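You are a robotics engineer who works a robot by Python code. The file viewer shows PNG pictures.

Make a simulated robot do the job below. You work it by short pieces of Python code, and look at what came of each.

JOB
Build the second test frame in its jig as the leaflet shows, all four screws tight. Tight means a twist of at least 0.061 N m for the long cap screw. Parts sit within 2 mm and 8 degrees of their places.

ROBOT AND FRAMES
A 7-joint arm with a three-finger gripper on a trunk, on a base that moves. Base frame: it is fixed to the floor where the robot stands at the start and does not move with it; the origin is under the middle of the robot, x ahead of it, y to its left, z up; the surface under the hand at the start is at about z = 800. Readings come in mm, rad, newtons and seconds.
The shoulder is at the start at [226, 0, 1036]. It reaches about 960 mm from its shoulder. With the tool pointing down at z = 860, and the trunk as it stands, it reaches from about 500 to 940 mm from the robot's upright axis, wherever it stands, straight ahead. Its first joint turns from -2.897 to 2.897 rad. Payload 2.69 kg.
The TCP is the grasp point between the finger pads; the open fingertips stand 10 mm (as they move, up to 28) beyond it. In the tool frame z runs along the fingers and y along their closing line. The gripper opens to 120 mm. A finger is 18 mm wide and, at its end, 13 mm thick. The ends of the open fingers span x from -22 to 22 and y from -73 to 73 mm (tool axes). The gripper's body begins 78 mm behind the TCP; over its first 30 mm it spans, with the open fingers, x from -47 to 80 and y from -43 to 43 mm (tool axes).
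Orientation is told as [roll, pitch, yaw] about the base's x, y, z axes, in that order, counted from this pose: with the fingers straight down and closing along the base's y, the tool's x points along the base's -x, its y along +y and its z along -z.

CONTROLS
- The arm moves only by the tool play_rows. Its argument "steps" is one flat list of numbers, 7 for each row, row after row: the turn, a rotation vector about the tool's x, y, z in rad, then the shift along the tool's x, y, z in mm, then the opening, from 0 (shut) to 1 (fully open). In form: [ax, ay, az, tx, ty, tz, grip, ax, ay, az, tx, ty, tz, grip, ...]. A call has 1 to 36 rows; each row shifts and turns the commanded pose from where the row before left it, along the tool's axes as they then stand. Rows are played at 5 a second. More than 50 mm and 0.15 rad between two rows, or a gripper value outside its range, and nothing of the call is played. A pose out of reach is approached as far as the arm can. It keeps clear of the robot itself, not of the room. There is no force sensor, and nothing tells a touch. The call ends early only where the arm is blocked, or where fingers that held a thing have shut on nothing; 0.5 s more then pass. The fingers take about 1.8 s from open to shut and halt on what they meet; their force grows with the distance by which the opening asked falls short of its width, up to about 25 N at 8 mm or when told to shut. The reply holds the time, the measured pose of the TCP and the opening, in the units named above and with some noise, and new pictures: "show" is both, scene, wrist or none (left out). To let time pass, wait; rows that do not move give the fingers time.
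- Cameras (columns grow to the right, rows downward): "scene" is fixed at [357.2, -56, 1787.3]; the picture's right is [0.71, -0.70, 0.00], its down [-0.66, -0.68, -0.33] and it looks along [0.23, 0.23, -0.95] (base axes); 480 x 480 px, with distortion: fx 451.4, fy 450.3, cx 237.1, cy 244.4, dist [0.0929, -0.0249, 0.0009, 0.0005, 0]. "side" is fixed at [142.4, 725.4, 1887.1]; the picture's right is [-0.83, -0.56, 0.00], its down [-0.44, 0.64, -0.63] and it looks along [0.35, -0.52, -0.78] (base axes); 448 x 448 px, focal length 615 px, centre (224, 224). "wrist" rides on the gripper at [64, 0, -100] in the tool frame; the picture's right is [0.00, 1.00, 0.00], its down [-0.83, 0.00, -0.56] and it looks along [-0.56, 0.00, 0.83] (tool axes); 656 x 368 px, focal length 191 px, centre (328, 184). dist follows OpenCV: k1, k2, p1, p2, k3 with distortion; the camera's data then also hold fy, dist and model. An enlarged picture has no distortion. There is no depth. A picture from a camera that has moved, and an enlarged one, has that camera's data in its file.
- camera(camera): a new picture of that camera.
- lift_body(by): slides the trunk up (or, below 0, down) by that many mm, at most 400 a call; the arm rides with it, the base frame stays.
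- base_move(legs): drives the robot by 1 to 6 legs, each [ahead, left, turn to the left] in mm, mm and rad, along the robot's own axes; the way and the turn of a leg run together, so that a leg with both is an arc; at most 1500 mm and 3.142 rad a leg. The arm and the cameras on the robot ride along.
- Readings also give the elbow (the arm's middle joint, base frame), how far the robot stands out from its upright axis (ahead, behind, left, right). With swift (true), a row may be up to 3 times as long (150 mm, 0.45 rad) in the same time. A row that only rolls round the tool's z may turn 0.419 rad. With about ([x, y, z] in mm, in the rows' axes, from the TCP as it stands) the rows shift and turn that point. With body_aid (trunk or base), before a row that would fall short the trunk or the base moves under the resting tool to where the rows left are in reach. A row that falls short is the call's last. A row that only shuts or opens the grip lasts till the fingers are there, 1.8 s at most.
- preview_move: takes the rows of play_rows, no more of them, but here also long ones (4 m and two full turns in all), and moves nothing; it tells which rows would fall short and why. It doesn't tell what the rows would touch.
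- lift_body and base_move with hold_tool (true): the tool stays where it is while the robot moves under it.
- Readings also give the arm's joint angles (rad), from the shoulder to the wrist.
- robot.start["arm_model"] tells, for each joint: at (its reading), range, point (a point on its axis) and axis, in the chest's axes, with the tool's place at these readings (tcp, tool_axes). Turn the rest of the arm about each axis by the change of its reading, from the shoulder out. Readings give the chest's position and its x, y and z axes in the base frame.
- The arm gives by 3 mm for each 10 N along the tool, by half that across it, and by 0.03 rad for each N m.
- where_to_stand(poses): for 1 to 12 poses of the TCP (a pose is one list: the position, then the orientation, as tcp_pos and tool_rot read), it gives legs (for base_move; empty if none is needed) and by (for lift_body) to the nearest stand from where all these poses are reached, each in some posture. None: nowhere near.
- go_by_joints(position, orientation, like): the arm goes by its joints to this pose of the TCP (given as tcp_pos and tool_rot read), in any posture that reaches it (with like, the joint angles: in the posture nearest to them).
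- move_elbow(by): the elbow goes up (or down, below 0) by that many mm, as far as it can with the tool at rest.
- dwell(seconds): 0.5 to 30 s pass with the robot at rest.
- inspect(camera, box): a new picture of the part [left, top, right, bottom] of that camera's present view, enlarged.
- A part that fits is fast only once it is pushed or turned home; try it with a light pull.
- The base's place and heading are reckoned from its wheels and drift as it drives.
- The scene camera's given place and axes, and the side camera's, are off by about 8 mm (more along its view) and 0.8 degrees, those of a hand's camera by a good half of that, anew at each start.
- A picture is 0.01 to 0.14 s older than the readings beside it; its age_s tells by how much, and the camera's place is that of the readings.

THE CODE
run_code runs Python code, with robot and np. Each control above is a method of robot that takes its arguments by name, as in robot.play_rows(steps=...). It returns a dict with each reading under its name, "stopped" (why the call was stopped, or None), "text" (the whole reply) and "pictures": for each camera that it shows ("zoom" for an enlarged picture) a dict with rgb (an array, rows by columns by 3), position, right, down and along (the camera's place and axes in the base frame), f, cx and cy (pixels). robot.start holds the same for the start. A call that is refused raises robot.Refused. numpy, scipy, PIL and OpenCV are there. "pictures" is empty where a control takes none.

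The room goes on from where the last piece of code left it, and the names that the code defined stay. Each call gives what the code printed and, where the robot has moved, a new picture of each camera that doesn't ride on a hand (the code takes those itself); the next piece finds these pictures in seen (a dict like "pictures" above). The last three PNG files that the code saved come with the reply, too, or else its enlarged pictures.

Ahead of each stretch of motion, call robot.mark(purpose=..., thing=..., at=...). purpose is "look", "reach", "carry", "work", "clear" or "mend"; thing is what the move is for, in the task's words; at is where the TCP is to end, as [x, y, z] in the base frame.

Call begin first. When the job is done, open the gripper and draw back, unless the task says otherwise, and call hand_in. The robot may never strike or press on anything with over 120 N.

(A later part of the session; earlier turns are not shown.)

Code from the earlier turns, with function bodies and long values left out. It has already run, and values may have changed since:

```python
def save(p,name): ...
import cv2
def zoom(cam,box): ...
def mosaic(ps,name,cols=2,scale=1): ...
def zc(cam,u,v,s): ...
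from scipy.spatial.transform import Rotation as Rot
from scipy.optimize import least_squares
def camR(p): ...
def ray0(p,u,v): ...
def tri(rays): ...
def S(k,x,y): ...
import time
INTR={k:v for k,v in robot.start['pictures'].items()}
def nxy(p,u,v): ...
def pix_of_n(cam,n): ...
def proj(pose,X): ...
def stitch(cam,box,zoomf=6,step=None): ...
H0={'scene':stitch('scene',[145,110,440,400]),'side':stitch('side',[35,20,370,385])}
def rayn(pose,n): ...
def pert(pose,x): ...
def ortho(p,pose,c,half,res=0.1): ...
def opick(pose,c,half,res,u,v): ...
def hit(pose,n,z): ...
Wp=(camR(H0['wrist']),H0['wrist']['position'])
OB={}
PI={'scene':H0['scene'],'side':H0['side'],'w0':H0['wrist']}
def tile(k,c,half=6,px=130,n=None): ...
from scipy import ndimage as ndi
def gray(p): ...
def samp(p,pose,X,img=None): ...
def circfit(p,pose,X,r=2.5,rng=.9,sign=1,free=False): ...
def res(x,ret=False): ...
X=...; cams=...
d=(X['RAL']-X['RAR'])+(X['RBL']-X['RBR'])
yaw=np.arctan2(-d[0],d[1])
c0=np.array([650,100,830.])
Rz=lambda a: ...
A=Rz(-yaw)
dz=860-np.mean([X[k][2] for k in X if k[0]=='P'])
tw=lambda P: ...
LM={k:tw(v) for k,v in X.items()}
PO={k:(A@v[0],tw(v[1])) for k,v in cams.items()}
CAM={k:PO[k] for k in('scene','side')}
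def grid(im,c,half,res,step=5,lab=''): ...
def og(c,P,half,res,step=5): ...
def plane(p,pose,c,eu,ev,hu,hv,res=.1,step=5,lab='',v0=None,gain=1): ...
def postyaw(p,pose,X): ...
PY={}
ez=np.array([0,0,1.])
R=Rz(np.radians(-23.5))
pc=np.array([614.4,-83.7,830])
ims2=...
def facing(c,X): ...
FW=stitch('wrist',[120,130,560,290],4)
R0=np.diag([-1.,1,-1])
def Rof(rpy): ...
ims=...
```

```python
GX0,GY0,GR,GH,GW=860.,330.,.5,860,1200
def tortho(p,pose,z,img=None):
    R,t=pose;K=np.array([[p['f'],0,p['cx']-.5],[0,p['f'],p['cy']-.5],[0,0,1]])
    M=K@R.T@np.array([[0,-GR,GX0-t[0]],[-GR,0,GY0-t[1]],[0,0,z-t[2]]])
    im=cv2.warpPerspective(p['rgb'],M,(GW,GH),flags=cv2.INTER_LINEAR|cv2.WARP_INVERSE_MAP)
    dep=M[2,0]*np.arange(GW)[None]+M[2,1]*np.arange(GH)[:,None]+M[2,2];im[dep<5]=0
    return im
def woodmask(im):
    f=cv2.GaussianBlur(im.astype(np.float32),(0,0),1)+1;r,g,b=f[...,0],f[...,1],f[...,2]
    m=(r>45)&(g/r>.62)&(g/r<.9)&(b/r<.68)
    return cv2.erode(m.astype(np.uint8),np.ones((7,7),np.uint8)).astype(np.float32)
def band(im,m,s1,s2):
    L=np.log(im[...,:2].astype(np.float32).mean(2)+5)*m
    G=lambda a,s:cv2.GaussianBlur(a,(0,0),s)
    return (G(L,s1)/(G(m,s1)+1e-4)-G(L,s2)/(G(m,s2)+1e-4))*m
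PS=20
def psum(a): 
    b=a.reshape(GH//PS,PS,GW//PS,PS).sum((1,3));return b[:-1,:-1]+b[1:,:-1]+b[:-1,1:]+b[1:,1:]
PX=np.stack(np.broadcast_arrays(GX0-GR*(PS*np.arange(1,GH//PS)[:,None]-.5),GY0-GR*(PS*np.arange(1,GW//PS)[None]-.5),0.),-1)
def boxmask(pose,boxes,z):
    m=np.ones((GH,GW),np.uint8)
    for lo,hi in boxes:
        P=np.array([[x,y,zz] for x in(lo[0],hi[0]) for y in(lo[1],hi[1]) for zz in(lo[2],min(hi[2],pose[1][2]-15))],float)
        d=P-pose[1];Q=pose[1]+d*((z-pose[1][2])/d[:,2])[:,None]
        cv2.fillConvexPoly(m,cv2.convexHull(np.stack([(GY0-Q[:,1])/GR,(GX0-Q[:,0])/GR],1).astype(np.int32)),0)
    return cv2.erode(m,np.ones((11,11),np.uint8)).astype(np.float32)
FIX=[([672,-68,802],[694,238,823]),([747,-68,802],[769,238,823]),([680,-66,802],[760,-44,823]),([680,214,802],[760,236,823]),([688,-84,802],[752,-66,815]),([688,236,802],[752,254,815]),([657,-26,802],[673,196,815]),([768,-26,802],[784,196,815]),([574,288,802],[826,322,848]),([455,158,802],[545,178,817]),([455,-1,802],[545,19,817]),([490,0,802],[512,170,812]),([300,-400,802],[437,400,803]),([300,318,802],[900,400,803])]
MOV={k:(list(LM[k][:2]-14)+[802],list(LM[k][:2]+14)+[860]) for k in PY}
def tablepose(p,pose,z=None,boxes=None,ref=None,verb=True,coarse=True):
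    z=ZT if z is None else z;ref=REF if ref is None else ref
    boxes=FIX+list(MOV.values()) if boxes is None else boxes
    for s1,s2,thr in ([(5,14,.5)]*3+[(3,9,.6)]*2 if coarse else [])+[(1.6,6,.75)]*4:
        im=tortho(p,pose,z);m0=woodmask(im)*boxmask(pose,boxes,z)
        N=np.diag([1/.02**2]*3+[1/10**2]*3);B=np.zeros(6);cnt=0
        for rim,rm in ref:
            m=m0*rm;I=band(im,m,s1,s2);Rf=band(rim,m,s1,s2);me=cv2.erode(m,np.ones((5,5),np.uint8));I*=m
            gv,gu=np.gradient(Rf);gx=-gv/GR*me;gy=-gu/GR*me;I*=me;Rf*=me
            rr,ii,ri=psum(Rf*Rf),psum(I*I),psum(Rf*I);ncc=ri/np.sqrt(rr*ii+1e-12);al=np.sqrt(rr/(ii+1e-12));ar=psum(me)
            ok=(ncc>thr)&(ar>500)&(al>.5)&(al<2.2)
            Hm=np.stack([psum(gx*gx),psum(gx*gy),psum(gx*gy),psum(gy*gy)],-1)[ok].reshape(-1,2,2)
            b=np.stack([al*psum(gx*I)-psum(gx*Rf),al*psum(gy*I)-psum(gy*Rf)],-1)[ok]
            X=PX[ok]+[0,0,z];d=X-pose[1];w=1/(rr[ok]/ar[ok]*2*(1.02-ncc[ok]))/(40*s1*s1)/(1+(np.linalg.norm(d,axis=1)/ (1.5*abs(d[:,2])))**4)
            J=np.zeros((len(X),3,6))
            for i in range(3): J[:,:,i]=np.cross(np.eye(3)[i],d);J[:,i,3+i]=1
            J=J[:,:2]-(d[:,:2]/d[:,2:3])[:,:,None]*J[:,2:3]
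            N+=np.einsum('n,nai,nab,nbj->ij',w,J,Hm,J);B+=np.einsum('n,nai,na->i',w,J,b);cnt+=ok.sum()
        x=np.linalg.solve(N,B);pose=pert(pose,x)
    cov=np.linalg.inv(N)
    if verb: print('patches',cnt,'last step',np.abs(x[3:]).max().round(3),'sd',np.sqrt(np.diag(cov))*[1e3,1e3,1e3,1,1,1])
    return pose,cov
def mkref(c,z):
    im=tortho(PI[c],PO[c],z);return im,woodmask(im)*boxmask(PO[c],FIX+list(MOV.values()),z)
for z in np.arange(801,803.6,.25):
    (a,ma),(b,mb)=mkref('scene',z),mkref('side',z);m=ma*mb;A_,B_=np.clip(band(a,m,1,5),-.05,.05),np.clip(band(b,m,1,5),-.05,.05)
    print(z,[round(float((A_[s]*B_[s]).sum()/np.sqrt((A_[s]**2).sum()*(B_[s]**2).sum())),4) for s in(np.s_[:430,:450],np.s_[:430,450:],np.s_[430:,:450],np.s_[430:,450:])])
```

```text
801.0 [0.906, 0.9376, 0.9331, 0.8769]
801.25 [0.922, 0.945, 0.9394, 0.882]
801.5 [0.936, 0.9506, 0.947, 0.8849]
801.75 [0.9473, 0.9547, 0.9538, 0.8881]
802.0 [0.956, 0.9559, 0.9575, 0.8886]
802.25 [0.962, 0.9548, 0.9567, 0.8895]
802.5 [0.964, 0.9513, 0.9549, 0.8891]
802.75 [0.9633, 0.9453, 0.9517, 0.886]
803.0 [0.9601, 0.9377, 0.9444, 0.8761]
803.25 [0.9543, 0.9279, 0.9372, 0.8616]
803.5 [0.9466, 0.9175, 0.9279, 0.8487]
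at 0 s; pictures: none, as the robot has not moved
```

```python
ZT=802.25;REF=[mkref(c,ZT) for c in('scene','side')]
def wpic(z=2): return stitch('wrist',[20,0,636,320],z)
t0=time.time();w=wpic();print(time.time()-t0)
pw,cov=tablepose(w,pert(PO['w0'],np.array([.003,-.002,.003,1,-1,1])));print(time.time()-t0)
dpose=lambda a,b:np.r_[Rot.from_matrix(a[0]@b[0].T).as_rotvec()*1000,a[1]-b[1]]
print(dpose(pw,PO['w0']))
def segpts(segs,sp=.7,trim=.6):
    P=[];T=[];I=[]
    for i,s in enumerate(segs):
        a,b=np.array(s[0],float),np.array(s[1],float);L=np.linalg.norm(b-a);t=(b-a)/L
        for u in np.linspace(trim,L-trim,max(2,min(60,int(L/sp)))): P.append(a+t*u);T.append(t);I.append(i)
    return np.array(P),np.array(T),np.array(I)
def edges(p,pose,X,T,rng,sg=1.,img=None,minc=2):
    """strongest edge near each projected point; rng in mm. gives found pixel, normal, weight, px per mm"""
    g=gray(p) if img is None else img;c=np.array([p['cx'],p['cy']])-.5
    u=proj(pose,X)*p['f']+c;t=proj(pose,X+T*.1)*p['f']+c-u;t/=np.linalg.norm(t,axis=1)[:,None];n=np.stack([-t[:,1],t[:,0]],1)
    k=p['f']/np.abs((X-pose[1])@pose[0][:,2]);R=max(2,np.median(k)*rng);s=np.arange(-R-3,R+3.01,.2)
    v=0
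    for o in(-1.5,0,1.5):
        q=u[:,None]+n[:,None]*s[None,:,None]+t[:,None]*o;v=v+ndi.map_coordinates(g,[q[...,1],q[...,0]],order=1,mode='nearest')/3
    G=np.abs(ndi.gaussian_filter1d(v,sg/.2,axis=1,order=1))[:,15:-15]/.2;s=s[15:-15]
    pk=(G>=np.roll(G,1,1))&(G>np.roll(G,-1,1));pk[:,0]=pk[:,-1]=False
    sc=np.sqrt(G)*pk*np.exp(-(s/R)**2);j=sc.argmax(1);ar=np.arange(len(j))
    ok=(sc[ar,j]>0)&(G[ar,j]>minc)&(u[:,0]>4)&(u[:,1]>4)&(u[:,0]<g.shape[1]-4)&(u[:,1]<g.shape[0]-4)
    return u+n*s[j][:,None],n,ok,k
def efit(model,x0,sig,views,rngs=(1,.6,.4,.3),verb=True):
    """model(x,view index)->(points,tangents) in the work frame"""
    x=np.array(x0,float);x0=x.copy();sig=np.array(sig,float)
    for rng in rngs:
        E=[edges(p,po,*model(x,i),rng) for i,(p,po) in enumerate(views)]
        def f(x):
            r=[]
            for i,((p,po),(q,n,ok,k)) in enumerate(zip(views,E)):
                u=proj(po,model(x,i)[0])*p['f']+[p['cx']-.5,p['cy']-.5];e=(((u-q)*n).sum(1)/k)[ok]/(rng*.3)
                r.append(np.sign(e)*np.sqrt(np.log1p(e*e))*.5)
            return np.concatenate(r+[(x-x0)/sig])
        s=least_squares(lambda y:f(x+y*sig),0*x,diff_step=None);x=x+s.x*sig
    sd=np.sqrt(np.diag(np.linalg.inv(s.jac.T@s.jac)))*sig
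    if verb: print('fit',x,'sd',sd,'n',[int(e[2].sum()) for e in E],'med',np.median(np.abs(s.fun)).round(2))
    return x
def crop(p,pose,X,half,px=400,pts=None,gain=1,lab='',up=ez):
    """view turned to look straight at X, with model points drawn in"""
    X=np.array(X,float);d=X-pose[1];D=np.linalg.norm(d);d/=D;eu=np.cross(d,up);eu/=np.linalg.norm(eu);ev=np.cross(eu,d);res=2*half/px
    im=plane(p,pose,X,eu,ev,half,half,res,0,lab,gain=gain)
    if pts is not None:
        for P,col in zip(pts if isinstance(pts,list) else [pts],[(255,0,0),(0,255,0),(0,200,255)]):
            q=np.atleast_2d(P)-pose[1];q=q*(D/(q@d))[:,None]
            for a,b in zip(q@eu,q@ev):
                u,v=int((a+half)/res),int((half-b)/res)
                if 0<=u<px and 0<=v<px: im[v,u]=col
    return im
def poly(P,z,closed=True):
    P=[list(p)+[z] for p in P];return [(P[i],P[(i+1)%len(P)]) for i in range(len(P)-(0 if closed else 1))]
def panel_segs(a=26.8,b=7.5,c=31.8,e=2.5): return poly([(a,b),(a,e),(c,e),(c,-e),(a,-e),(a,-b),(-a,-b),(-a,-e),(-c,-e),(-c,e),(-a,e),(-a,b)],0)
def lin(segs,n=8):
    S_=np.array(segs,float);u=np.linspace(.15,.85,n);P=S_[:,:1]*(1-u)[None,:,None]+S_[:,1:]*u[None,:,None];T=S_[:,1]-S_[:,0];T/=np.linalg.norm(T,axis=1)[:,None]
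    return P.reshape(-1,3),np.repeat(T,n,0)
def mpanel(x,i):
    P,T=lin(panel_segs(*x[4:8]),12);R=Rz(np.radians(x[3]));return P@R.T+x[:3],T@R.T
V3=[(PI[c],PO[c]) for c in('scene','side','w0')]
PAN={'A':efit(mpanel,[614.4,-83.7,858,-23.5,26.8,7.5,31.8,2.5],[2]*8,V3),'B':efit(mpanel,[515.5,-106.5,858,37.5,26.8,7.5,31.8,2.5],[2]*8,V3)}
def mpeg(x,i):
    segs=[]
    for sx in(-1,1):
        for sy in(-1,1):
            for k in(-1,1):
                cx,cy=sx*x[4],sy*140+k*x[5];a,b=x[6],x[7];segs+=poly([(cx+a,cy+b),(cx+a,cy-b),(cx-a,cy-b),(cx-a,cy+b)],0)
    P,T=lin(segs,4);R=Rz(np.radians(x[3]));return P@R.T+x[:3],T@R.T
xb=efit(mpeg,[720.3,85.2,830.2,0,37.2,7.5,1.6,1.2],[1]*8,V3[:2],(.6,.4,.3))
def mbase(x,i):
    segs=[]
    for sx in(-1,1):
        cx=sx*x[4]
        for y0 in(-125,-75,-25,25,75): segs+=[([cx-x[6],y0,0],[cx-x[6],y0+50,0]),([cx+x[6],y0,0],[cx+x[6],y0+50,0])]
        for sy in(-1,1): segs+=[([cx-9,sy*x[5],0],[cx-3.5,sy*x[5],0])]
    P,T=lin(segs,8);R=Rz(np.radians(x[3]));return P@R.T+x[:3],T@R.T
xb2=efit(mbase,[720.3,85.2,822.25,0,37.2,150,3.1],[1]*7,V3[:2],(.6,.4,.3))
mosaic([crop(*v,[x,y,826],16,320,[mpeg(xb,0)[0],mbase(xb2,0)[0]]) for v in V3[:2] for x in(757.5,683) for y in(225,-55)],'a.png',4)
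```

```text
2.550913095474243
patches 1596 last step 0.004 sd [0.112 0.108 0.04  0.037 0.056 0.048]
5.744283437728882
[ 1.116  0.579  0.139  0.279 -0.537 -0.686]
fit [614.269 -83.979 858.793 -23.335  26.618   7.847  32.147   2.703] sd [0.026 0.019 0.048 0.036 0.025 0.035 0.031 0.02 ] n [144, 144, 144] med 0.3
fit [ 515.236 -106.46   858.802   37.861   26.54     7.877   32.209    2.718] sd [0.021 0.021 0.052 0.039 0.025 0.037 0.03  0.021] n [118, 143, 144] med 0.34
fit [721.017  85.362 829.608   0.01   37.301   7.428   1.422   1.442] sd [0.054 0.037 0.086 0.013 0.037 0.033 0.041 0.032] n [98, 66] med 0.4
fit [720.199  85.043 822.392  -0.024  37.21  150.039   3.599] sd [0.038 0.031 0.076 0.012 0.015 0.03  0.015] n [192, 192] med 0.3
at 0 s; pictures: a.png
```

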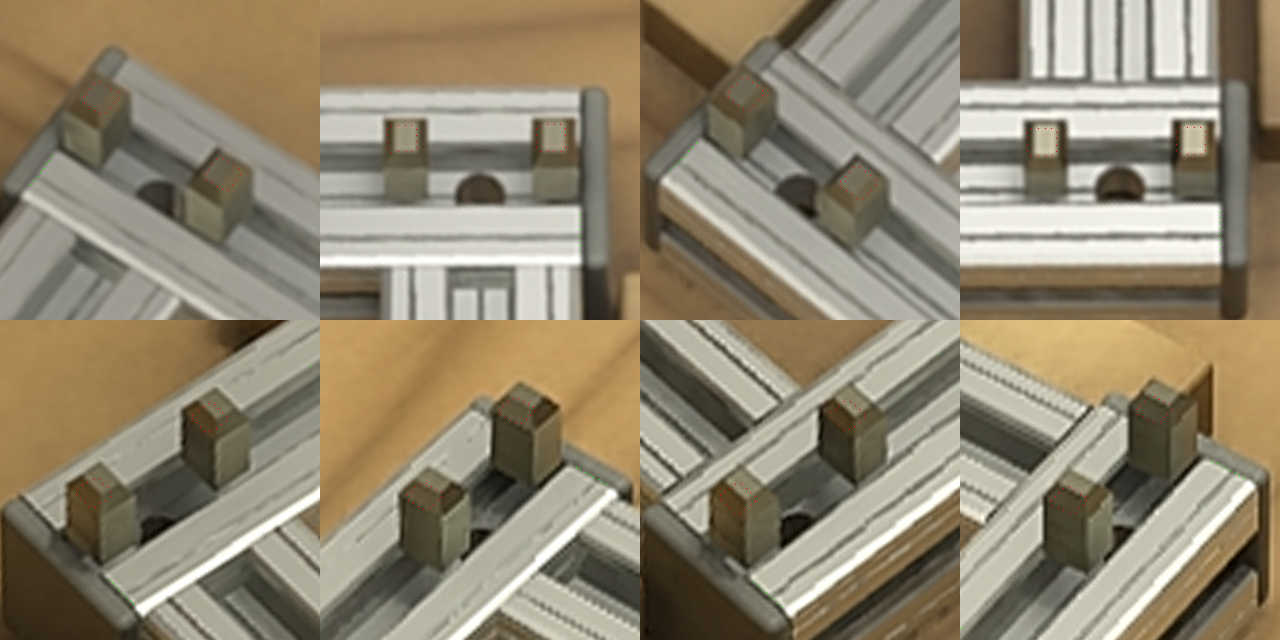

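```python
from scipy.spatial.transform import Slerp
CMD={'p':np.array([498.9,-158.6,1098.6]),'R':R0.copy(),'g':1.0}
Ry=lambda deg:Rz(np.radians(deg))@R0
def rows_of(poses,start=None):
    p,R=(CMD['p'],CMD['R']) if start is None else start;out=[]
    for q,Q,g in poses:
        out+=list(Rot.from_matrix(R.T@Q).as_rotvec())+list(R.T@(q-p))+[float(np.clip(g,0,1))];p,R=q,Q
    return [float(v) for v in out]
def path(wps,v=42,w=.14,acc=14,rad=30,vend=None):
    """smooth rows through waypoints (pos,R,grip); corners are rounded"""
    W=[(CMD['p'],CMD['R'],CMD['g'])]
    for q,Q,g in wps: W.append((np.array(q,float),W[-1][1] if Q is None else Q,W[-1][2] if g is None else g))
    rv=[np.zeros(3)]
    for a,b in zip(W,W[1:]): rv.append(rv[-1]+Rot.from_matrix(b[1]@a[1].T).as_rotvec())
    k=v/w;V=np.array([np.r_[a[0],r*k,a[2]*60,i*1e-3] for i,(a,r) in enumerate(zip(W,rv))])
    pts=[V[0]]
    for i in range(1,len(V)-1):
        a,b=V[i-1]-V[i],V[i+1]-V[i];la,lb=np.linalg.norm(a),np.linalg.norm(b)
        A_,B_=V[i]+a*min(rad/la,.5),V[i]+b*min(rad/lb,.5)
        pts+=[(1-t)**2*A_+2*t*(1-t)*V[i]+t*t*B_ for t in np.linspace(0,1,12)]
    pts=np.array(pts+[V[-1]]);d=np.diff(pts,axis=0)
    s=np.r_[0,np.cumsum(np.maximum(np.maximum(np.linalg.norm(d[:,:3],axis=1),np.linalg.norm(d[:,3:6],axis=1)),1e-6))];L=s[-1]
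    n=1
    while True:
        i=np.arange(n);st=np.minimum(v,np.minimum(acc*(i+.7),(acc if vend is None else vend)*(n-i-.5)))
        if st.sum()>=L: break
        n+=1
    ss=np.cumsum(st)*L/st.sum();Q=np.stack([np.interp(ss,s,pts[:,j]) for j in range(7)],1)
    err=Rot.from_matrix(W[-1][1]@(Rot.from_rotvec(rv[-1]).as_matrix()@W[0][1]).T).as_rotvec()
    return [(q[:3],Rot.from_rotvec(err*u/L).as_matrix()@Rot.from_rotvec(q[3:6]/k).as_matrix()@W[0][1],q[6]/60) for q,u in zip(Q,ss)]
LOG=[]
def play(poses,**kw):
    global last
    for i in range(0,len(poses),36):
        ch=poses[i:i+36];last=r=robot.play_rows(steps=rows_of(ch),**kw)
        CMD.update(p=np.array(ch[-1][0],float),R=ch[-1][1],g=ch[-1][2])
        LOG.append((dict(CMD),r))
        e=dpose((Rof(r['tool_rot']),np.array(r['tcp_pos'])),(CMD['R'],CMD['p']))
        print('t',r['t'],'tcp',r['tcp_pos'],'err mrad,mm',e.round(1),'grip',r['grip_width'],'j',r['joint angles'])
        if r['stopped']: print('STOPPED',r['text']);raise RuntimeError('stopped')
    return r
def pv(lst):
    r=robot.preview_move(steps=rows_of([(np.array(p,float),Ry(y),1) for p,y in lst]));print(r['text']);return r
r=pv([([629,11,920],-2),([629,11,858],-2),([757,-55,880],0),([620,76,858],38),([683,-55,880],0),([600,217,858],-15),([757,225,880],0),([499,280,858],22),([683,225,880],0),([614,-84,870],-23),([720,225,950],0),([515,-106,950],-100),([515,-106,870],-142),([720,-55,950],0),([533,95,840],-90),([757,85,930],-90),([481,95,840],-90),([683,85,930],-90),([600,305,920],0),([757,-55,1030],0),([800,305,930],0),([757,-55,1030],0)]);print(r.keys())
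```

```text
Traceback (most recent call last):
  File "code15", line 45, in <module>
    r=pv([([629,11,920],-2),([629,11,858],-2),([757,-55,880],0),([620,76,858],38),([683,-55,880],0),([600,217,858],-15),([757,225,880],0),([499,280,858],22),([683,225,880],0),([614,-84,870],-23),([720,225,950],0),([515,-106,950],-100),([515,-106,870],-142),([720,-55,950],0),([533,95,840],-90),([757,85,930],-90),([481,95,840],-90),([683,85,930],-90),([600,305,920],0),([757,-55,1030],0),([800,305,930],0),([757,-55,1030],0)]);print(r.keys())
  File "code15", line 44, in pv
    r=robot.preview_move(steps=rows_of([(np.array(p,float),Ry(y),1) for p,y in lst]));print(r['text']);return r
Refused: row 18 goes too far
at 0 s; pictures: scene, side
```

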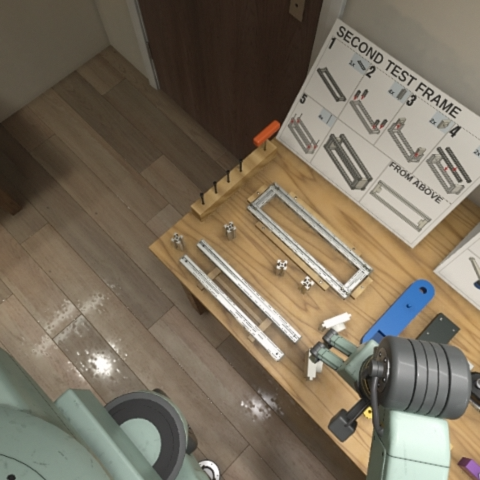

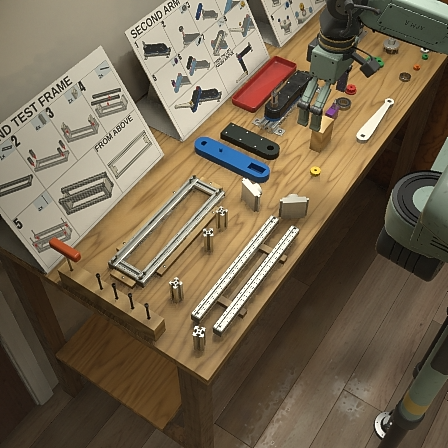

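```python
r=pv([([629,11,920],-2),([629,11,858],-2),([757,-55,880],0),([620,76,858],38),([683,-55,880],0),([600,217,858],-15),([757,225,880],0),([499,280,858],22),([683,225,880],0),([614,-84,870],-23),([720,225,950],0),([515,-106,950],-100),([515,-106,870],-142),([720,-55,950],0)])
r=pv([([720,-55,950],0),([533,95,840],-90),([757,85,930],-90),([481,95,840],-90),([683,85,930],-90),([600,305,920],0),([757,-55,1030],0),([800,305,930],0),([757,-55,1030],0)]);print(r.keys())
```

```text
every row is in reach
every row is in reach
dict_keys(['stopped', 'text', 'every row is in reach', 'pictures'])
at 0 s; pictures: scene, side
```

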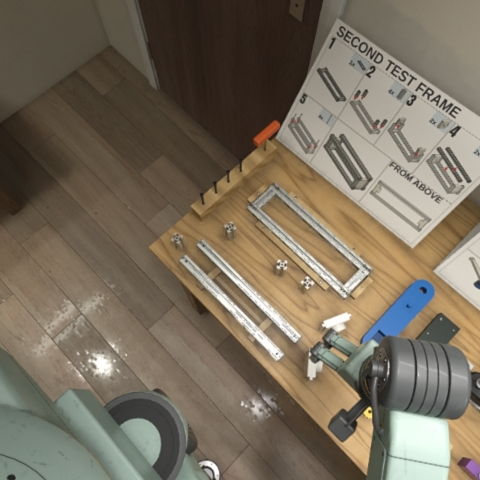

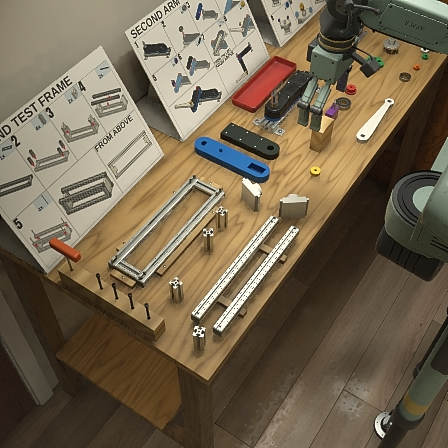

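```python
OFF=np.array([0.3,1.5,2.3])  # work frame minus base frame
g=LM['P4']-OFF
robot.mark(purpose='reach',thing='post',at=[float(g[0]),float(g[1]),855.])
play(path([([g[0]-10,g[1]-12,950],Ry(PY['P4']),.36),([g[0],g[1],900],None,.33)]))
w=wpic();pw1,cov=tablepose(w,(camR(w),w['position']+OFF))
print(dpose(pw1,(camR(w),w['position'])),dpose(pw,Wp))
WL=[(dict(CMD),last,w,pw1)]
save(w,'a.png')
```

```text
t 2.5 tcp [627.6, 10.4, 902.5] err mrad,mm [ 4.  -0.2  1.2 -1.6  0.4  2.5] grip 41.4 j [1.073, 1.855, -1.443, 2.114, -1.262, 1.527, -2.053]
patches 1232 last step 0.005 sd [0.084 0.114 0.044 0.021 0.032 0.029]
[ 8.74  -4.685 -3.811 -0.481  1.606 -1.28 ] [10.973 -4.057 -4.974 -1.479  0.564 -2.031]
at 2 s; pictures: scene, side, a.png
```

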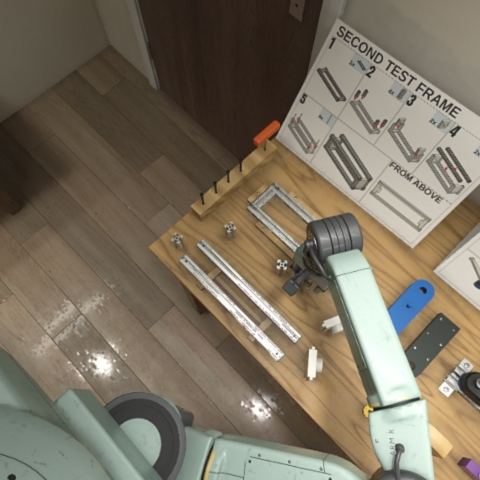

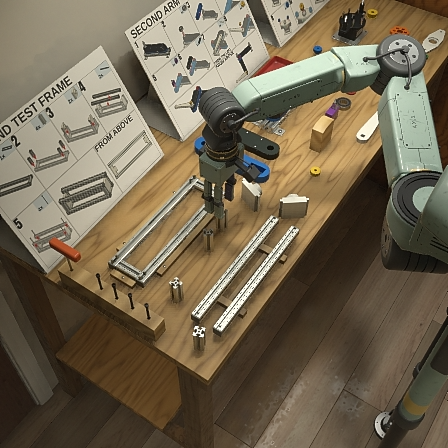

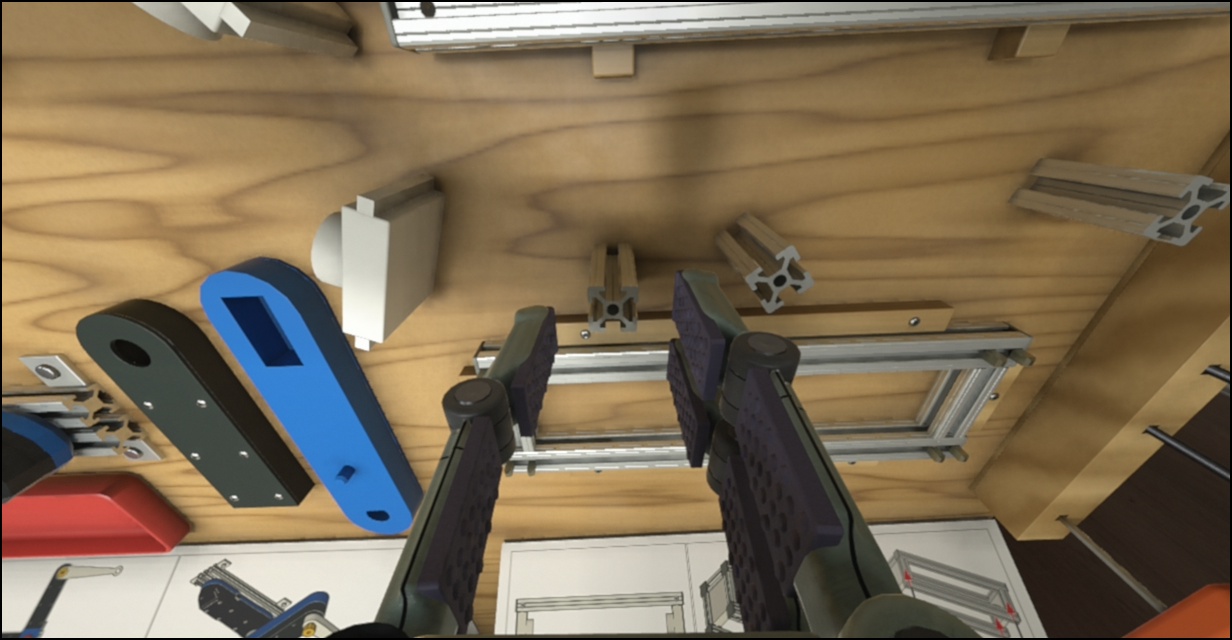

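```python
print(w['position'])
w=wpic();pw2,cov=tablepose(w,pw1,coarse=False);print(w['position'],dpose(pw2,pw1))
print('reported cam in tool frame',Rof(last['tool_rot']).T@(w['position']-last['tcp_pos']))
def zat(cam,X,pose=None,zf=6):
    pose=CAM[cam] if pose is None else pose
    u,v=pix_of_n(cam,proj(pose,X));H,W=INTR[cam]['rgb'].shape[:2];a,b=W/zf/2,H/zf/2
    u=np.clip(u,a,W-a);v=np.clip(v,b,H-b)
    return zoom(cam,[float(u-a),float(v-b),float(u+a),float(v+b)])
for k in('P2','P3','P4','RAR'):
    p=zat('wrist',LM[k],pw2);X_,r_,e=circfit(p,pw2,LM[k]);print(k,X_-LM[k],r_,e);OB[k]['w1']=proj(pw2,X_)
tp=CMD['p']+OFF;R=CMD['R']
pz=zat('wrist',tp-[0,0,10],pw2,3);ps=zat('side',tp-[0,0,10])
ims=[plane(p,po,tp+R[:,1]*y-[0,0,5],-R[:,0],ez,30,30,.15,lab=str(y),gain=2) for p,po,y in((pz,pw2,-20.5),(ps,CAM['side'],-20.5),(pz,pw2,20.5))]
mosaic(ims,'a.png',3);mosaic([pz,ps],'b.png',2)
```

```text
[ 563.5   12.  1001.5]
patches 1238 last step 0.0 sd [0.084 0.113 0.044 0.021 0.032 0.029]
[ 563.5   12.  1001.5] [-0.003  0.001  0.003 -0.001  0.011 -0.001]
reported cam in tool frame [ 64.115  -0.44  -99.003]
P2 [ 0.012 -0.716  0.   ] 2.5936773062549885 0.013768788388764178
P3 [-0.052 -0.265  0.   ] 2.5602575153758864 0.019202626412268053
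P4 [-0.122 -0.101  0.   ] 2.567017926093161 0.012718598915951396
RAR [0.131 0.071 0.   ] 2.5735142114556027 0.03226761778535635
at 2 s; pictures: a.png, b.png
```

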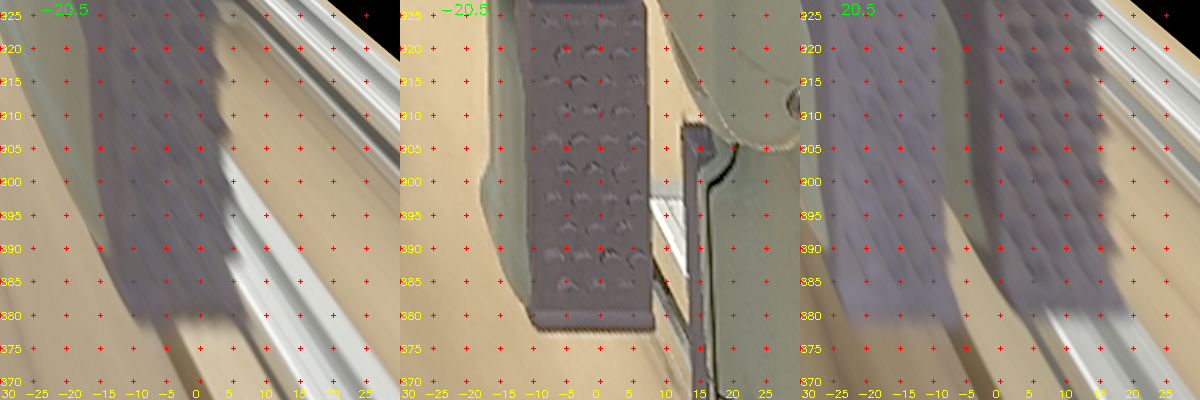

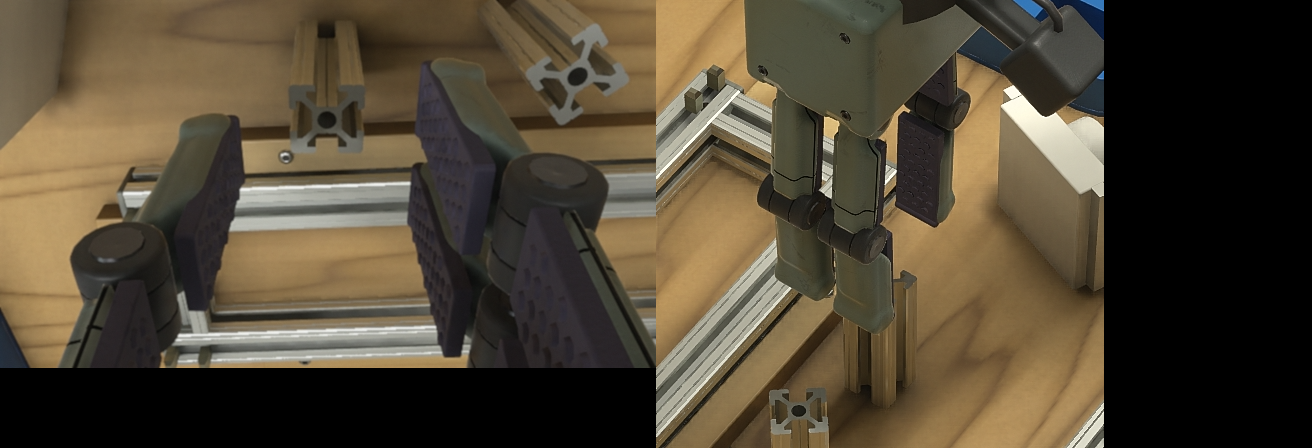

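```python
PI['w1']=w;PO['w1']=pw2
PI['w0b']=H0['wrist']
def pairobs(a,b,boxes=None,s1=1.6,s2=6):
    boxes=FIX+list(MOV.values()) if boxes is None else boxes
    ia,ib=tortho(PI[a],PO[a],ZT),tortho(PI[b],PO[b],ZT);m=woodmask(ia)*woodmask(ib)*boxmask(PO[a],boxes,ZT)*boxmask(PO[b],boxes,ZT)
    I=band(ia,m,s1,s2);Rf=band(ib,m,s1,s2);me=cv2.erode(m,np.ones((5,5),np.uint8));gv,gu=np.gradient((Rf+I)/2);gx=-gv/GR*me;gy=-gu/GR*me;I*=me;Rf*=me
    rr,ii,ri=psum(Rf*Rf),psum(I*I),psum(Rf*I);ncc=ri/np.sqrt(rr*ii+1e-12);al=np.sqrt(rr/(ii+1e-12));ar=psum(me);ok=(ncc>.85)&(ar>900)&(al>.5)&(al<2.2)
    Hm=np.stack([psum(gx*gx),psum(gx*gy),psum(gx*gy),psum(gy*gy)],-1)[ok].reshape(-1,2,2).astype(float)
    bb=np.stack([al*psum(gx*I)-psum(gx*Rf),al*psum(gy*I)-psum(gy*Rf)],-1)[ok];dl=np.linalg.solve(Hm,bb[...,None])[...,0]
    X=PX[ok]+[0,0,ZT];w_=1/(rr[ok]/ar[ok]*2*(1.01-ncc[ok]))/(40*s1*s1)
    L=np.linalg.cholesky(Hm*w_[:,None,None]).transpose(0,2,1)
    return a,b,proj(PO[a],X),proj(PO[b],X+np.c_[dl,0*dl[:,0]]),L
def hits(pose,n,z):
    d=np.c_[n,np.ones(len(n))]@pose[0].T;return pose[1]+d*((z-pose[1][2])/d[:,2])[:,None]
def BA(names,pairs):
    global LM
    sg=np.array(([.01]*3+[6]*3)*len(names))
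    def f(y,ret=False):
        x=y*sg;c={k:pert(PO[k],x[6*i:6*i+6]) for i,k in enumerate(names)};r=[y*.1];X={}
        for k,o in OB.items():
            X[k]=tri([rayn(c[q],n) for q,n in o.items()])[0]
            for q,n in o.items(): r.append((proj(c[q],X[k])-n)*((X[k]-c[q][1])@c[q][0][:,2])/(.04 if k[0]=='P' else .07 if k[0]=='R' else .2))
        for a,b,na,nb,L in pairs: r.append(np.einsum('nij,nj->ni',L,(hits(c[a],na,ZT)-hits(c[b],nb,ZT))[:,:2]).ravel())
        d=(X['RAL']-X['RAR']+X['RBL']-X['RBR'])/2;z=np.array([X[k][2] for k in PY])
        r.append([d[0]/.02,(d[1]-280)/.02,*((X['P3']-LM['P3'])[:2]/.02),*((z-z.mean())/.05)])
        return (c,X) if ret else np.concatenate(r)
    s=least_squares(f,0*sg,loss='soft_l1');c,LM=f(s.x,True);PO.update(c);CAM.update({k:PO[k] for k in CAM});print((s.x*sg).reshape(-1,6),s.cost,len(s.fun))
for it in range(2): BA(['scene','side','w0','w1'],[pairobs(*q) for q in(('scene','side'),('w0','scene'),('w0','side'),('w1','scene'),('w1','side'))])
for k in LM: print(k,LM[k],tri([rayn(PO[q],n) for q,n in OB[k].items()])[1])
REF=[mkref(c,ZT) for c in('scene','side')]
V3=[(PI[c],PO[c]) for c in('scene','side','w0')]
xb2=efit(mbase,xb2,[1]*7,V3[:2],(.6,.4,.3))
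for k in PAN: PAN[k]=efit(mpanel,PAN[k],[1]*8,V3)
print(dpose(PO['w1'],(camR(w),w['position'])),dpose(PO['w0'],Wp))
```

```text
[[ 0.001  0.     0.     0.377 -0.892 -0.548]
 [-0.002 -0.001 -0.     0.022  1.327 -2.951]
 [ 0.001  0.001  0.     0.378 -0.25  -0.896]
 [ 0.     0.     0.    -0.055  0.076 -0.111]] 699.5945207514727 6210
[[-0.     0.    -0.     0.249  0.27   0.071]
 [-0.    -0.    -0.     0.015  0.288 -0.512]
 [-0.     0.     0.     0.01   0.034 -0.026]
 [-0.     0.     0.    -0.001 -0.001 -0.018]] 759.3438781234244 6252
P1 [498.982 279.936 859.469] [0.06, 0.03, 0.04]
P2 [600.51  217.103 859.438] [0.04, 0.03, 0.03, 0.03]
P3 [620.035  76.471 859.485] [0.03, 0.01, 0.03]
P4 [629.519  11.487 859.474] [0.03, 0.01, 0.03, 0.02]
RAL [533.185 235.069 830.125] [0.06, 0.07, 0.04]
RAR [533.198 -44.937 830.143] [0.05, 0.07, 0.03, 0.01]
RBL [481.205 235.065 830.166] [0.05, 0.06, 0.05]
RBR [481.192 -44.925 830.164] [0.03, 0.06, 0.04]
JL [719.963 246.1   815.912] [0.0, 0.0]
JR [720.041 -75.899 815.627] [0.27, 0.11, 0.24]
JNL [664.797 175.146 816.   ] [0.04, 0.04]
JNR [664.94   -4.91  815.657] [0.23, 0.14, 0.21]
JFL [775.171 175.119 815.863] [0.11, 0.11]
JFR [774.941  -4.663 816.343] [0.14, 0.14]
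S1 [600.07  304.868 896.137] [0.21, 0.21]
S2 [639.939 304.833 896.316] [0.11, 0.11]
S3 [680.125 304.856 895.941] [0.2, 0.2]
S4 [720.094 304.914 896.327] [0.13, 0.13]
fit [720.006  85.059 822.201  -0.011  37.193 149.967   3.608] sd [0.034 0.029 0.067 0.011 0.014 0.028 0.014] n [192, 192] med 0.33
fit [614.136 -83.914 858.352 -23.353  26.529   7.819  32.064   2.722] sd [0.026 0.019 0.046 0.036 0.022 0.036 0.041 0.019] n [144, 144, 144] med 0.33
fit [ 515.262 -106.409  858.339   37.869   26.55     7.873   32.166    2.73 ] sd [0.02  0.02  0.053 0.038 0.027 0.038 0.028 0.021] n [119, 143, 144] med 0.35
[ 8.686 -4.475 -3.706 -0.539  1.692 -1.411] [10.803 -3.838 -4.972 -1.369  0.885 -2.266]
at 2 s; pictures: none, as the robot has not moved
```

```python
MR=Rot.from_matrix([Rof(last['tool_rot']).T@PO['w1'][0],R0.T@PO['w0'][0]]).mean().as_matrix();MT=np.array([65.3,.1,-95.9])
def tool_of(pc):
    R=pc[0]@MR.T;return R,pc[1]-R@MT
def cam_of(T): return T[0]@MR,T[1]+T[0]@MT
OFF=np.array([0.3,1.0,2.25])
rpy=lambda R:Rot.from_matrix(R@R0.T).as_euler('zyx',degrees=True)[::-1]
WL=[];EXTRA=[]
def locate():
    global w,pc,TW
    w=wpic();rd=(Rof(last['tool_rot']),np.array(last['tcp_pos']))
    pc,cov=tablepose(w,cam_of((rd[0],rd[1]+OFF)),boxes=FIX+list(MOV.values())+EXTRA,verb=False);TW=tool_of(pc)
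    print('tool',TW[1].round(2),'tilt/yaw',rpy(TW[0]).round(2),'| -reading',dpose(TW,rd).round(1),'| -cmd',dpose(TW,(CMD['R'],CMD['p'])).round(1),'sd',np.sqrt(np.diag(cov))[3:].max().round(2))
    WL.append((dict(CMD),last,pc));return TW
def tocmd(p,R=None):
    return np.array(p,float)-TW[1]+CMD['p'],(CMD['R'] if R is None else R@TW[0].T@CMD['R'])
def mark(purpose,thing,p): robot.mark(purpose=purpose,thing=thing,at=[round(float(v),1) for v in p])
locate()
p,R=tocmd([*LM['P4'][:2],857],Ry(PY['P4']))
mark('reach','post',p)
play(path([(p,R,None)])+[(p,R,0.)])
locate()
pz=zat('wrist',TW[1]-[0,0,25],pc,3);ps=zat('side',TW[1]-[0,0,20]);mosaic([pz,ps],'b.png',2)
```

```text
tool [628.19  11.39 904.17] tilt/yaw [ 0.14  0.02 -2.14] | -reading [-1.6  0.4  0.6  0.6  1.   1.7] | -cmd [ 2.4  0.3  1.7 -1.1  1.4  4.2] sd 0.03
t 4.7 tcp [629.6, 10.6, 851.0] err mrad,mm [ 6.4  0.1  2.9 -1.   0.5 -1.8] grip 20.2 j [1.058, 1.799, -1.55, 2.14, -1.365, 1.464, -2.032]
tool [629.74  12.11 854.46] tilt/yaw [ 0.19  0.03 -2.15] | -reading [-0.7  0.8  0.4  0.1  1.5  3.5] | -cmd [ 5.7  0.9  3.3 -0.8  2.   1.6] sd 0.04
at 5 s; pictures: scene, side, b.png
```

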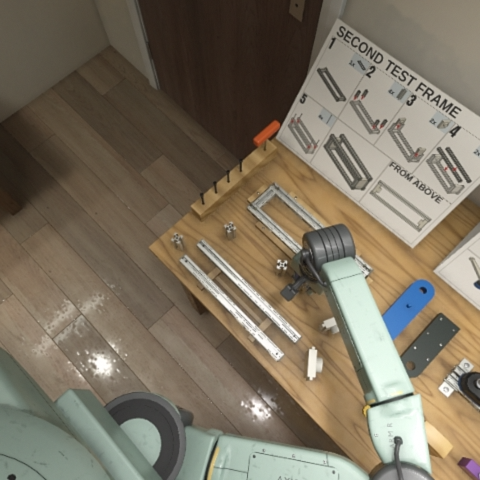

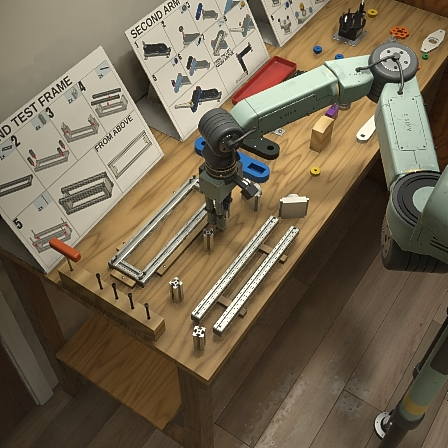

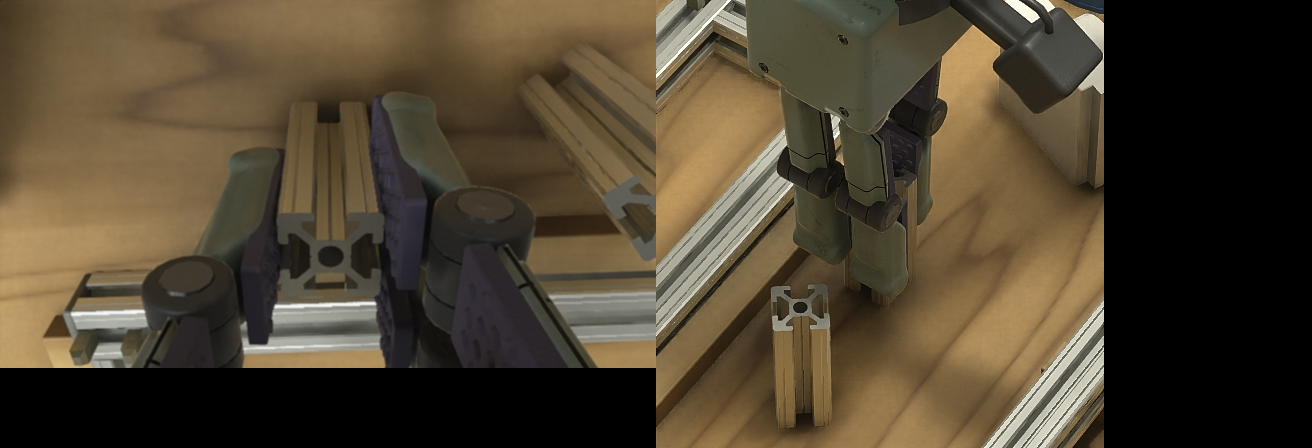

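```python
PL=57.2
def post_model():
    segs=[]
    for s in(-1,1):
        for t in(-1,1):
            segs+=[([10*t,s*3.8,PL],[10*t,s*8.8,PL]),([s*3.8,10*t,PL],[s*8.8,10*t,PL])]
        segs+=[([-10,s*3.8,0],[-10,s*6.3,0]),([-10,s*6.3,0],[-10,s*8.8,0])]
        for z in(0,14,28,42): segs+=[([-9.6,s*3.15,z],[-9.6,s*3.15,z+14]),([-9,s*10,z],[-9,s*10,z+14])]
    P,T=lin(segs,6);a=np.linspace(0,2*np.pi,40,endpoint=False)
    return np.r_[P,np.stack([2.56*np.cos(a),2.56*np.sin(a),PL+0*a],1)],np.r_[T,np.stack([-np.sin(a),np.cos(a),0*a],1)]
POST=post_model()
def rigid(x): return Rot.from_euler('zyx',x[3:6][::-1],degrees=True).as_matrix(),np.array(x[:3])
def unrigid(T): return np.r_[T[1],Rot.from_matrix(T[0]).as_euler('zyx',degrees=True)[::-1]]
mul=lambda A,B:(A[0]@B[0],A[0]@B[1]+A[1]);inv=lambda A:(A[0].T,-A[0].T@A[1])
def placed(M):
    def f(x,i):
        R,t=rigid(x);m=M[i] if isinstance(M,list) else M;return m[0]@R.T+t,m[1]@R.T
    return f
def fitpost(x0):
    global pz
    pz=zat('wrist',np.array(x0[:3])+[0,0,32],pc,4.5)
    return efit(placed(POST),x0,[1,1,.3,1,1,1],[(pz,pc)],(1.2,.8,.5,.3))
x=fitpost([*LM['P4'][:2],ZT,0,0,PY['P4']]);im1=crop(pz,pc,x[:3]+[0,0,32],25,500,placed(POST)(x,0)[0],1.4)
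G=mul(inv(TW),rigid(x));print(G[1])
CN={'FR':np.array([757.2,-54.94]),'NR':np.array([682.8,-54.94]),'FL':np.array([757.2,225.06]),'NL':np.array([682.8,225.06])};ZB=822.2
def objcmd(pos,yaw=0):
    T=mul((Rz(np.radians(yaw)),np.array(pos,float)),inv(G));return tocmd(T[1],T[0])
p,R=objcmd([*CN['FR'],837])
mark('carry','post',p-[0,0,15])
play(path([(CMD['p']+[0,0,62],None,0),(p+[0,0,28],R,0),(p,R,0)]));MOV.pop('P4')
locate();x=fitpost(unrigid(mul(TW,G)));print(mul(inv(TW),rigid(x))[1])
ps=zat('side',x[:3]);mosaic([im1,crop(pz,pc,x[:3]+[0,0,32],25,500,placed(POST)(x,0)[0],1.4),crop(ps,CAM['side'],x[:3]+[0,0,10],35,500,placed(POST)(x,0)[0],1.4)],'a.png',3)
```

```text
fit [629.558  12.372 802.171  -0.109   0.074  -2.144] sd [0.078 0.065 0.183 0.074 0.084 0.231] n [183] med 0.19
[ 0.152  0.084 52.288]
t 6.6 tcp [758.7, -56.4, 890.3] err mrad,mm [-0.6 -1.4 -3.5  0.5  0.9  2.6] grip 20.2 j [0.939, 1.785, -1.545, 1.639, -1.356, 1.581, -2.431]
tool [758.5  -55.84 892.05] tilt/yaw [-0.03 -0.03 -0.36] | -reading [ 0.5  2.4  0.6 -0.2  0.6  1.7] | -cmd [-0.   1.  -2.9  0.3  1.5  4.4] sd 0.06
fit [758.356 -55.769 839.739  -0.339   0.053  -0.462] sd [0.078 0.075 0.177 0.084 0.085 0.226] n [191] med 0.24
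[ 0.18  0.09 52.31]
at 7 s; pictures: scene, side, a.png
```

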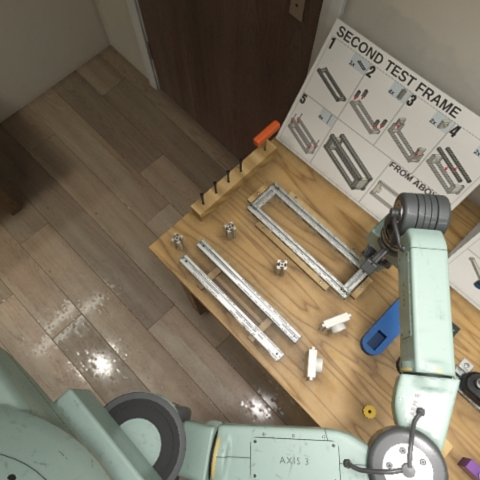

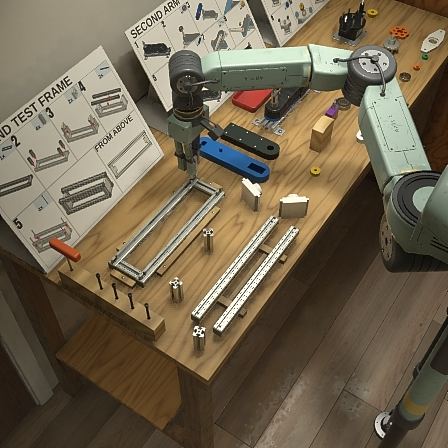

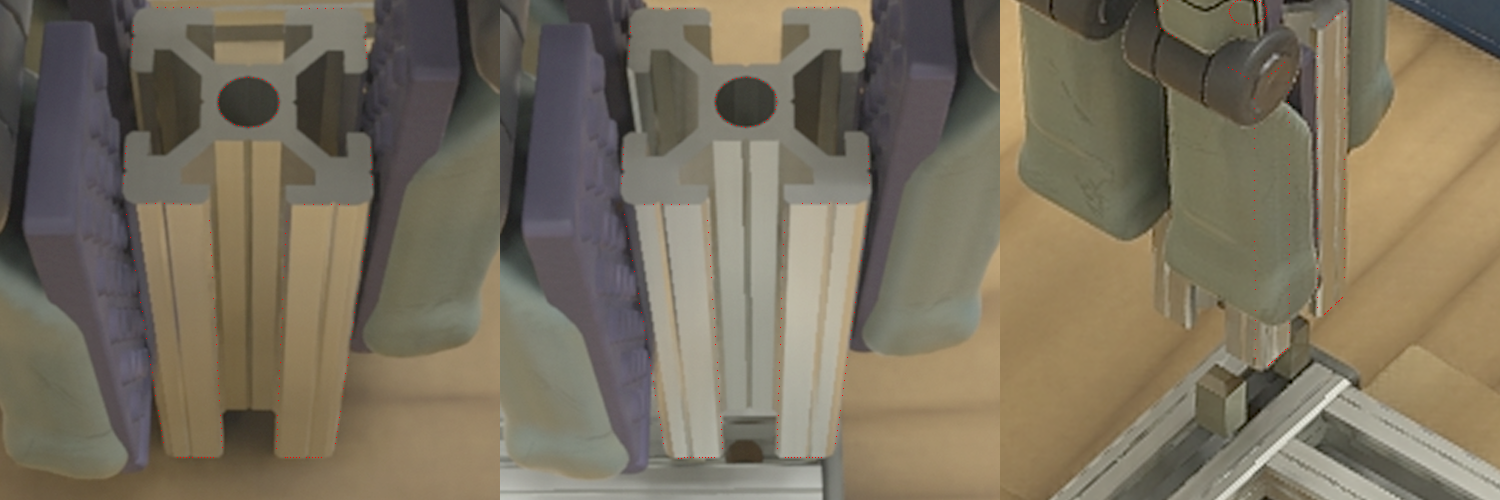

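```python
for c,r in LOG: print(r['chest position'],r['robot x, y, heading'],r['trunk travel left (down, up)'])
G=mul(inv(TW),rigid(x))
p,R=objcmd([*CN['FR'],835])
play(path([(p,R,0)],acc=5))
locate();x=fitpost(unrigid(mul(TW,G)));print(mul(inv(TW),rigid(x))[1])
```

```text
[126.5, -0.7, 1035.4] [-0.4, 3.1, -0.003] [-613.0, 0.0]
[126.5, -0.7, 1035.4] [-0.4, 3.1, -0.003] [-613.0, 0.0]
[126.5, -0.7, 1035.4] [-0.4, 3.1, -0.003] [-613.0, 0.0]
t 7.4 tcp [757.4, -57.2, 883.5] err mrad,mm [ 6.5  0.5 -3.6  0.4 -0.4  0.6] grip 20.2 j [0.948, 1.773, -1.546, 1.648, -1.36, 1.569, -2.44]
tool [757.05 -55.75 885.99] tilt/yaw [ 0.75 -0.08  0.12] | -reading [ 1.1  0.6  1.  -0.4  1.5  2.5] | -cmd [ 7.6  1.1 -2.6  0.1  1.   3.1] sd 0.06
fit [757.074 -54.968 833.584   0.459  -0.06    0.331] sd [0.086 0.075 0.18  0.084 0.091 0.239] n [184] med 0.31
[ 0.049  0.098 52.408]
at 7 s; pictures: scene, side, 169_zoom.png, 170_zoom.png, 171_zoom.png
```

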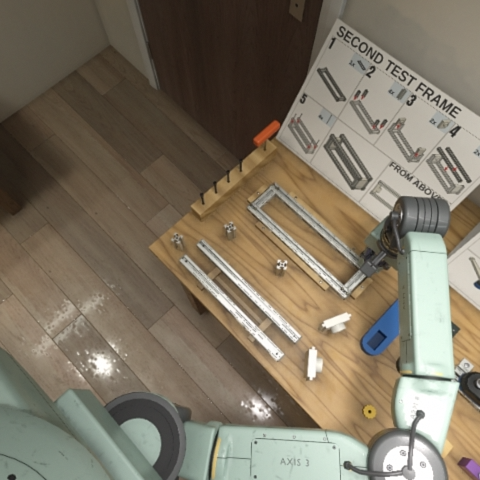

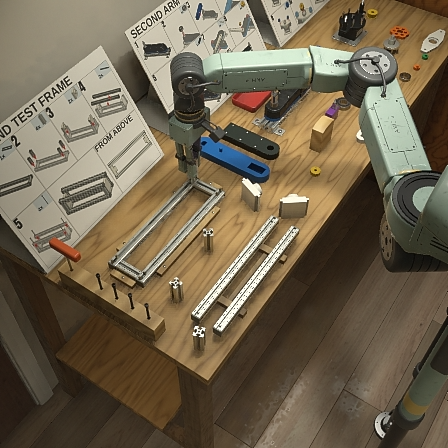

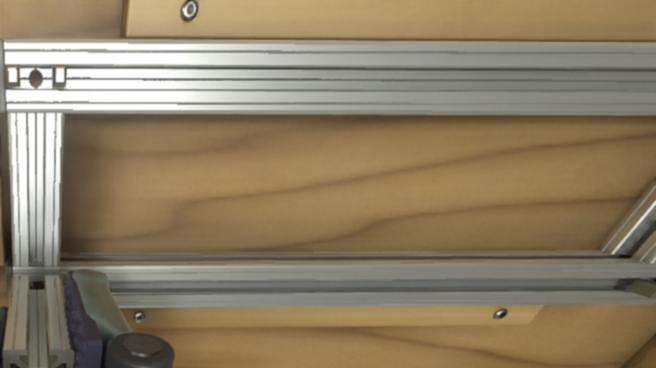

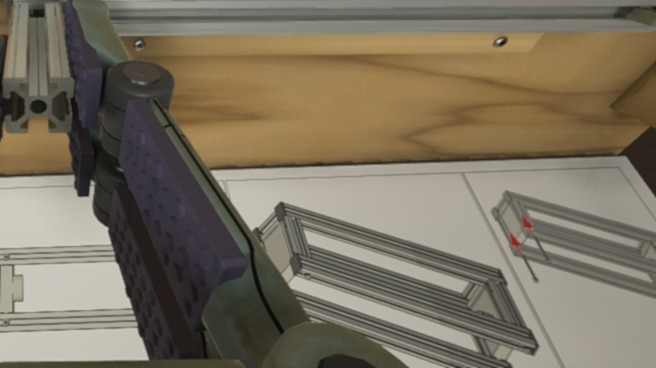

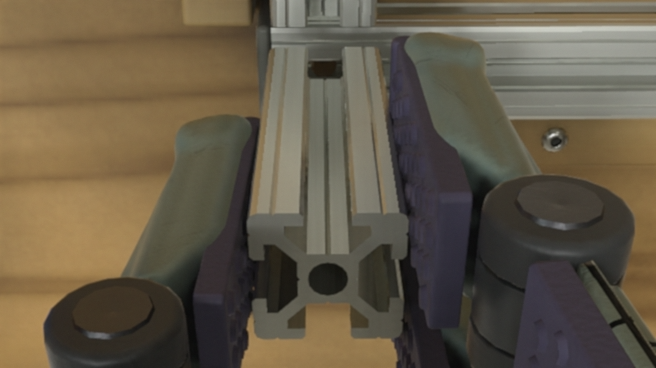

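```python
p=CMD['p']+[.1,0,ZB-x[2]-3]
mark('work','post',p)
play(path([(p,None,0)],acc=4,v=5))
locate();x=fitpost(unrigid(mul(TW,G)));print(mul(inv(TW),rigid(x))[1])
def showpost():
    ps=zat('side',x[:3]);mosaic([crop(pz,pc,x[:3]+[0,0,25],28,400,placed(POST)(x,0)[0],1.4),crop(ps,CAM['side'],x[:3]+[0,0,10],35,400,placed(POST)(x,0)[0],1.4)],'a.png',2)
showpost()
```

```text
t 8.4 tcp [758.9, -57.1, 871.7] err mrad,mm [ 1.5 -0.5 -0.6  1.8 -0.3  3.2] grip 20.2 j [0.944, 1.759, -1.566, 1.653, -1.379, 1.555, -2.436]
tool [757.61 -55.66 874.36] tilt/yaw [ 0.33 -0.15  0.2 ] | -reading [-1.2  0.3 -0.6 -1.3  1.4  2.7] | -cmd [ 0.3 -0.2 -1.2  0.5  1.1  5.8] sd 0.05
fit [757.202 -55.207 822.095   0.079   0.302   0.298] sd [0.079 0.076 0.187 0.086 0.09  0.239] n [182] med 0.27
[ 0.547  0.153 52.268]
at 8 s; pictures: scene, side, a.png
```

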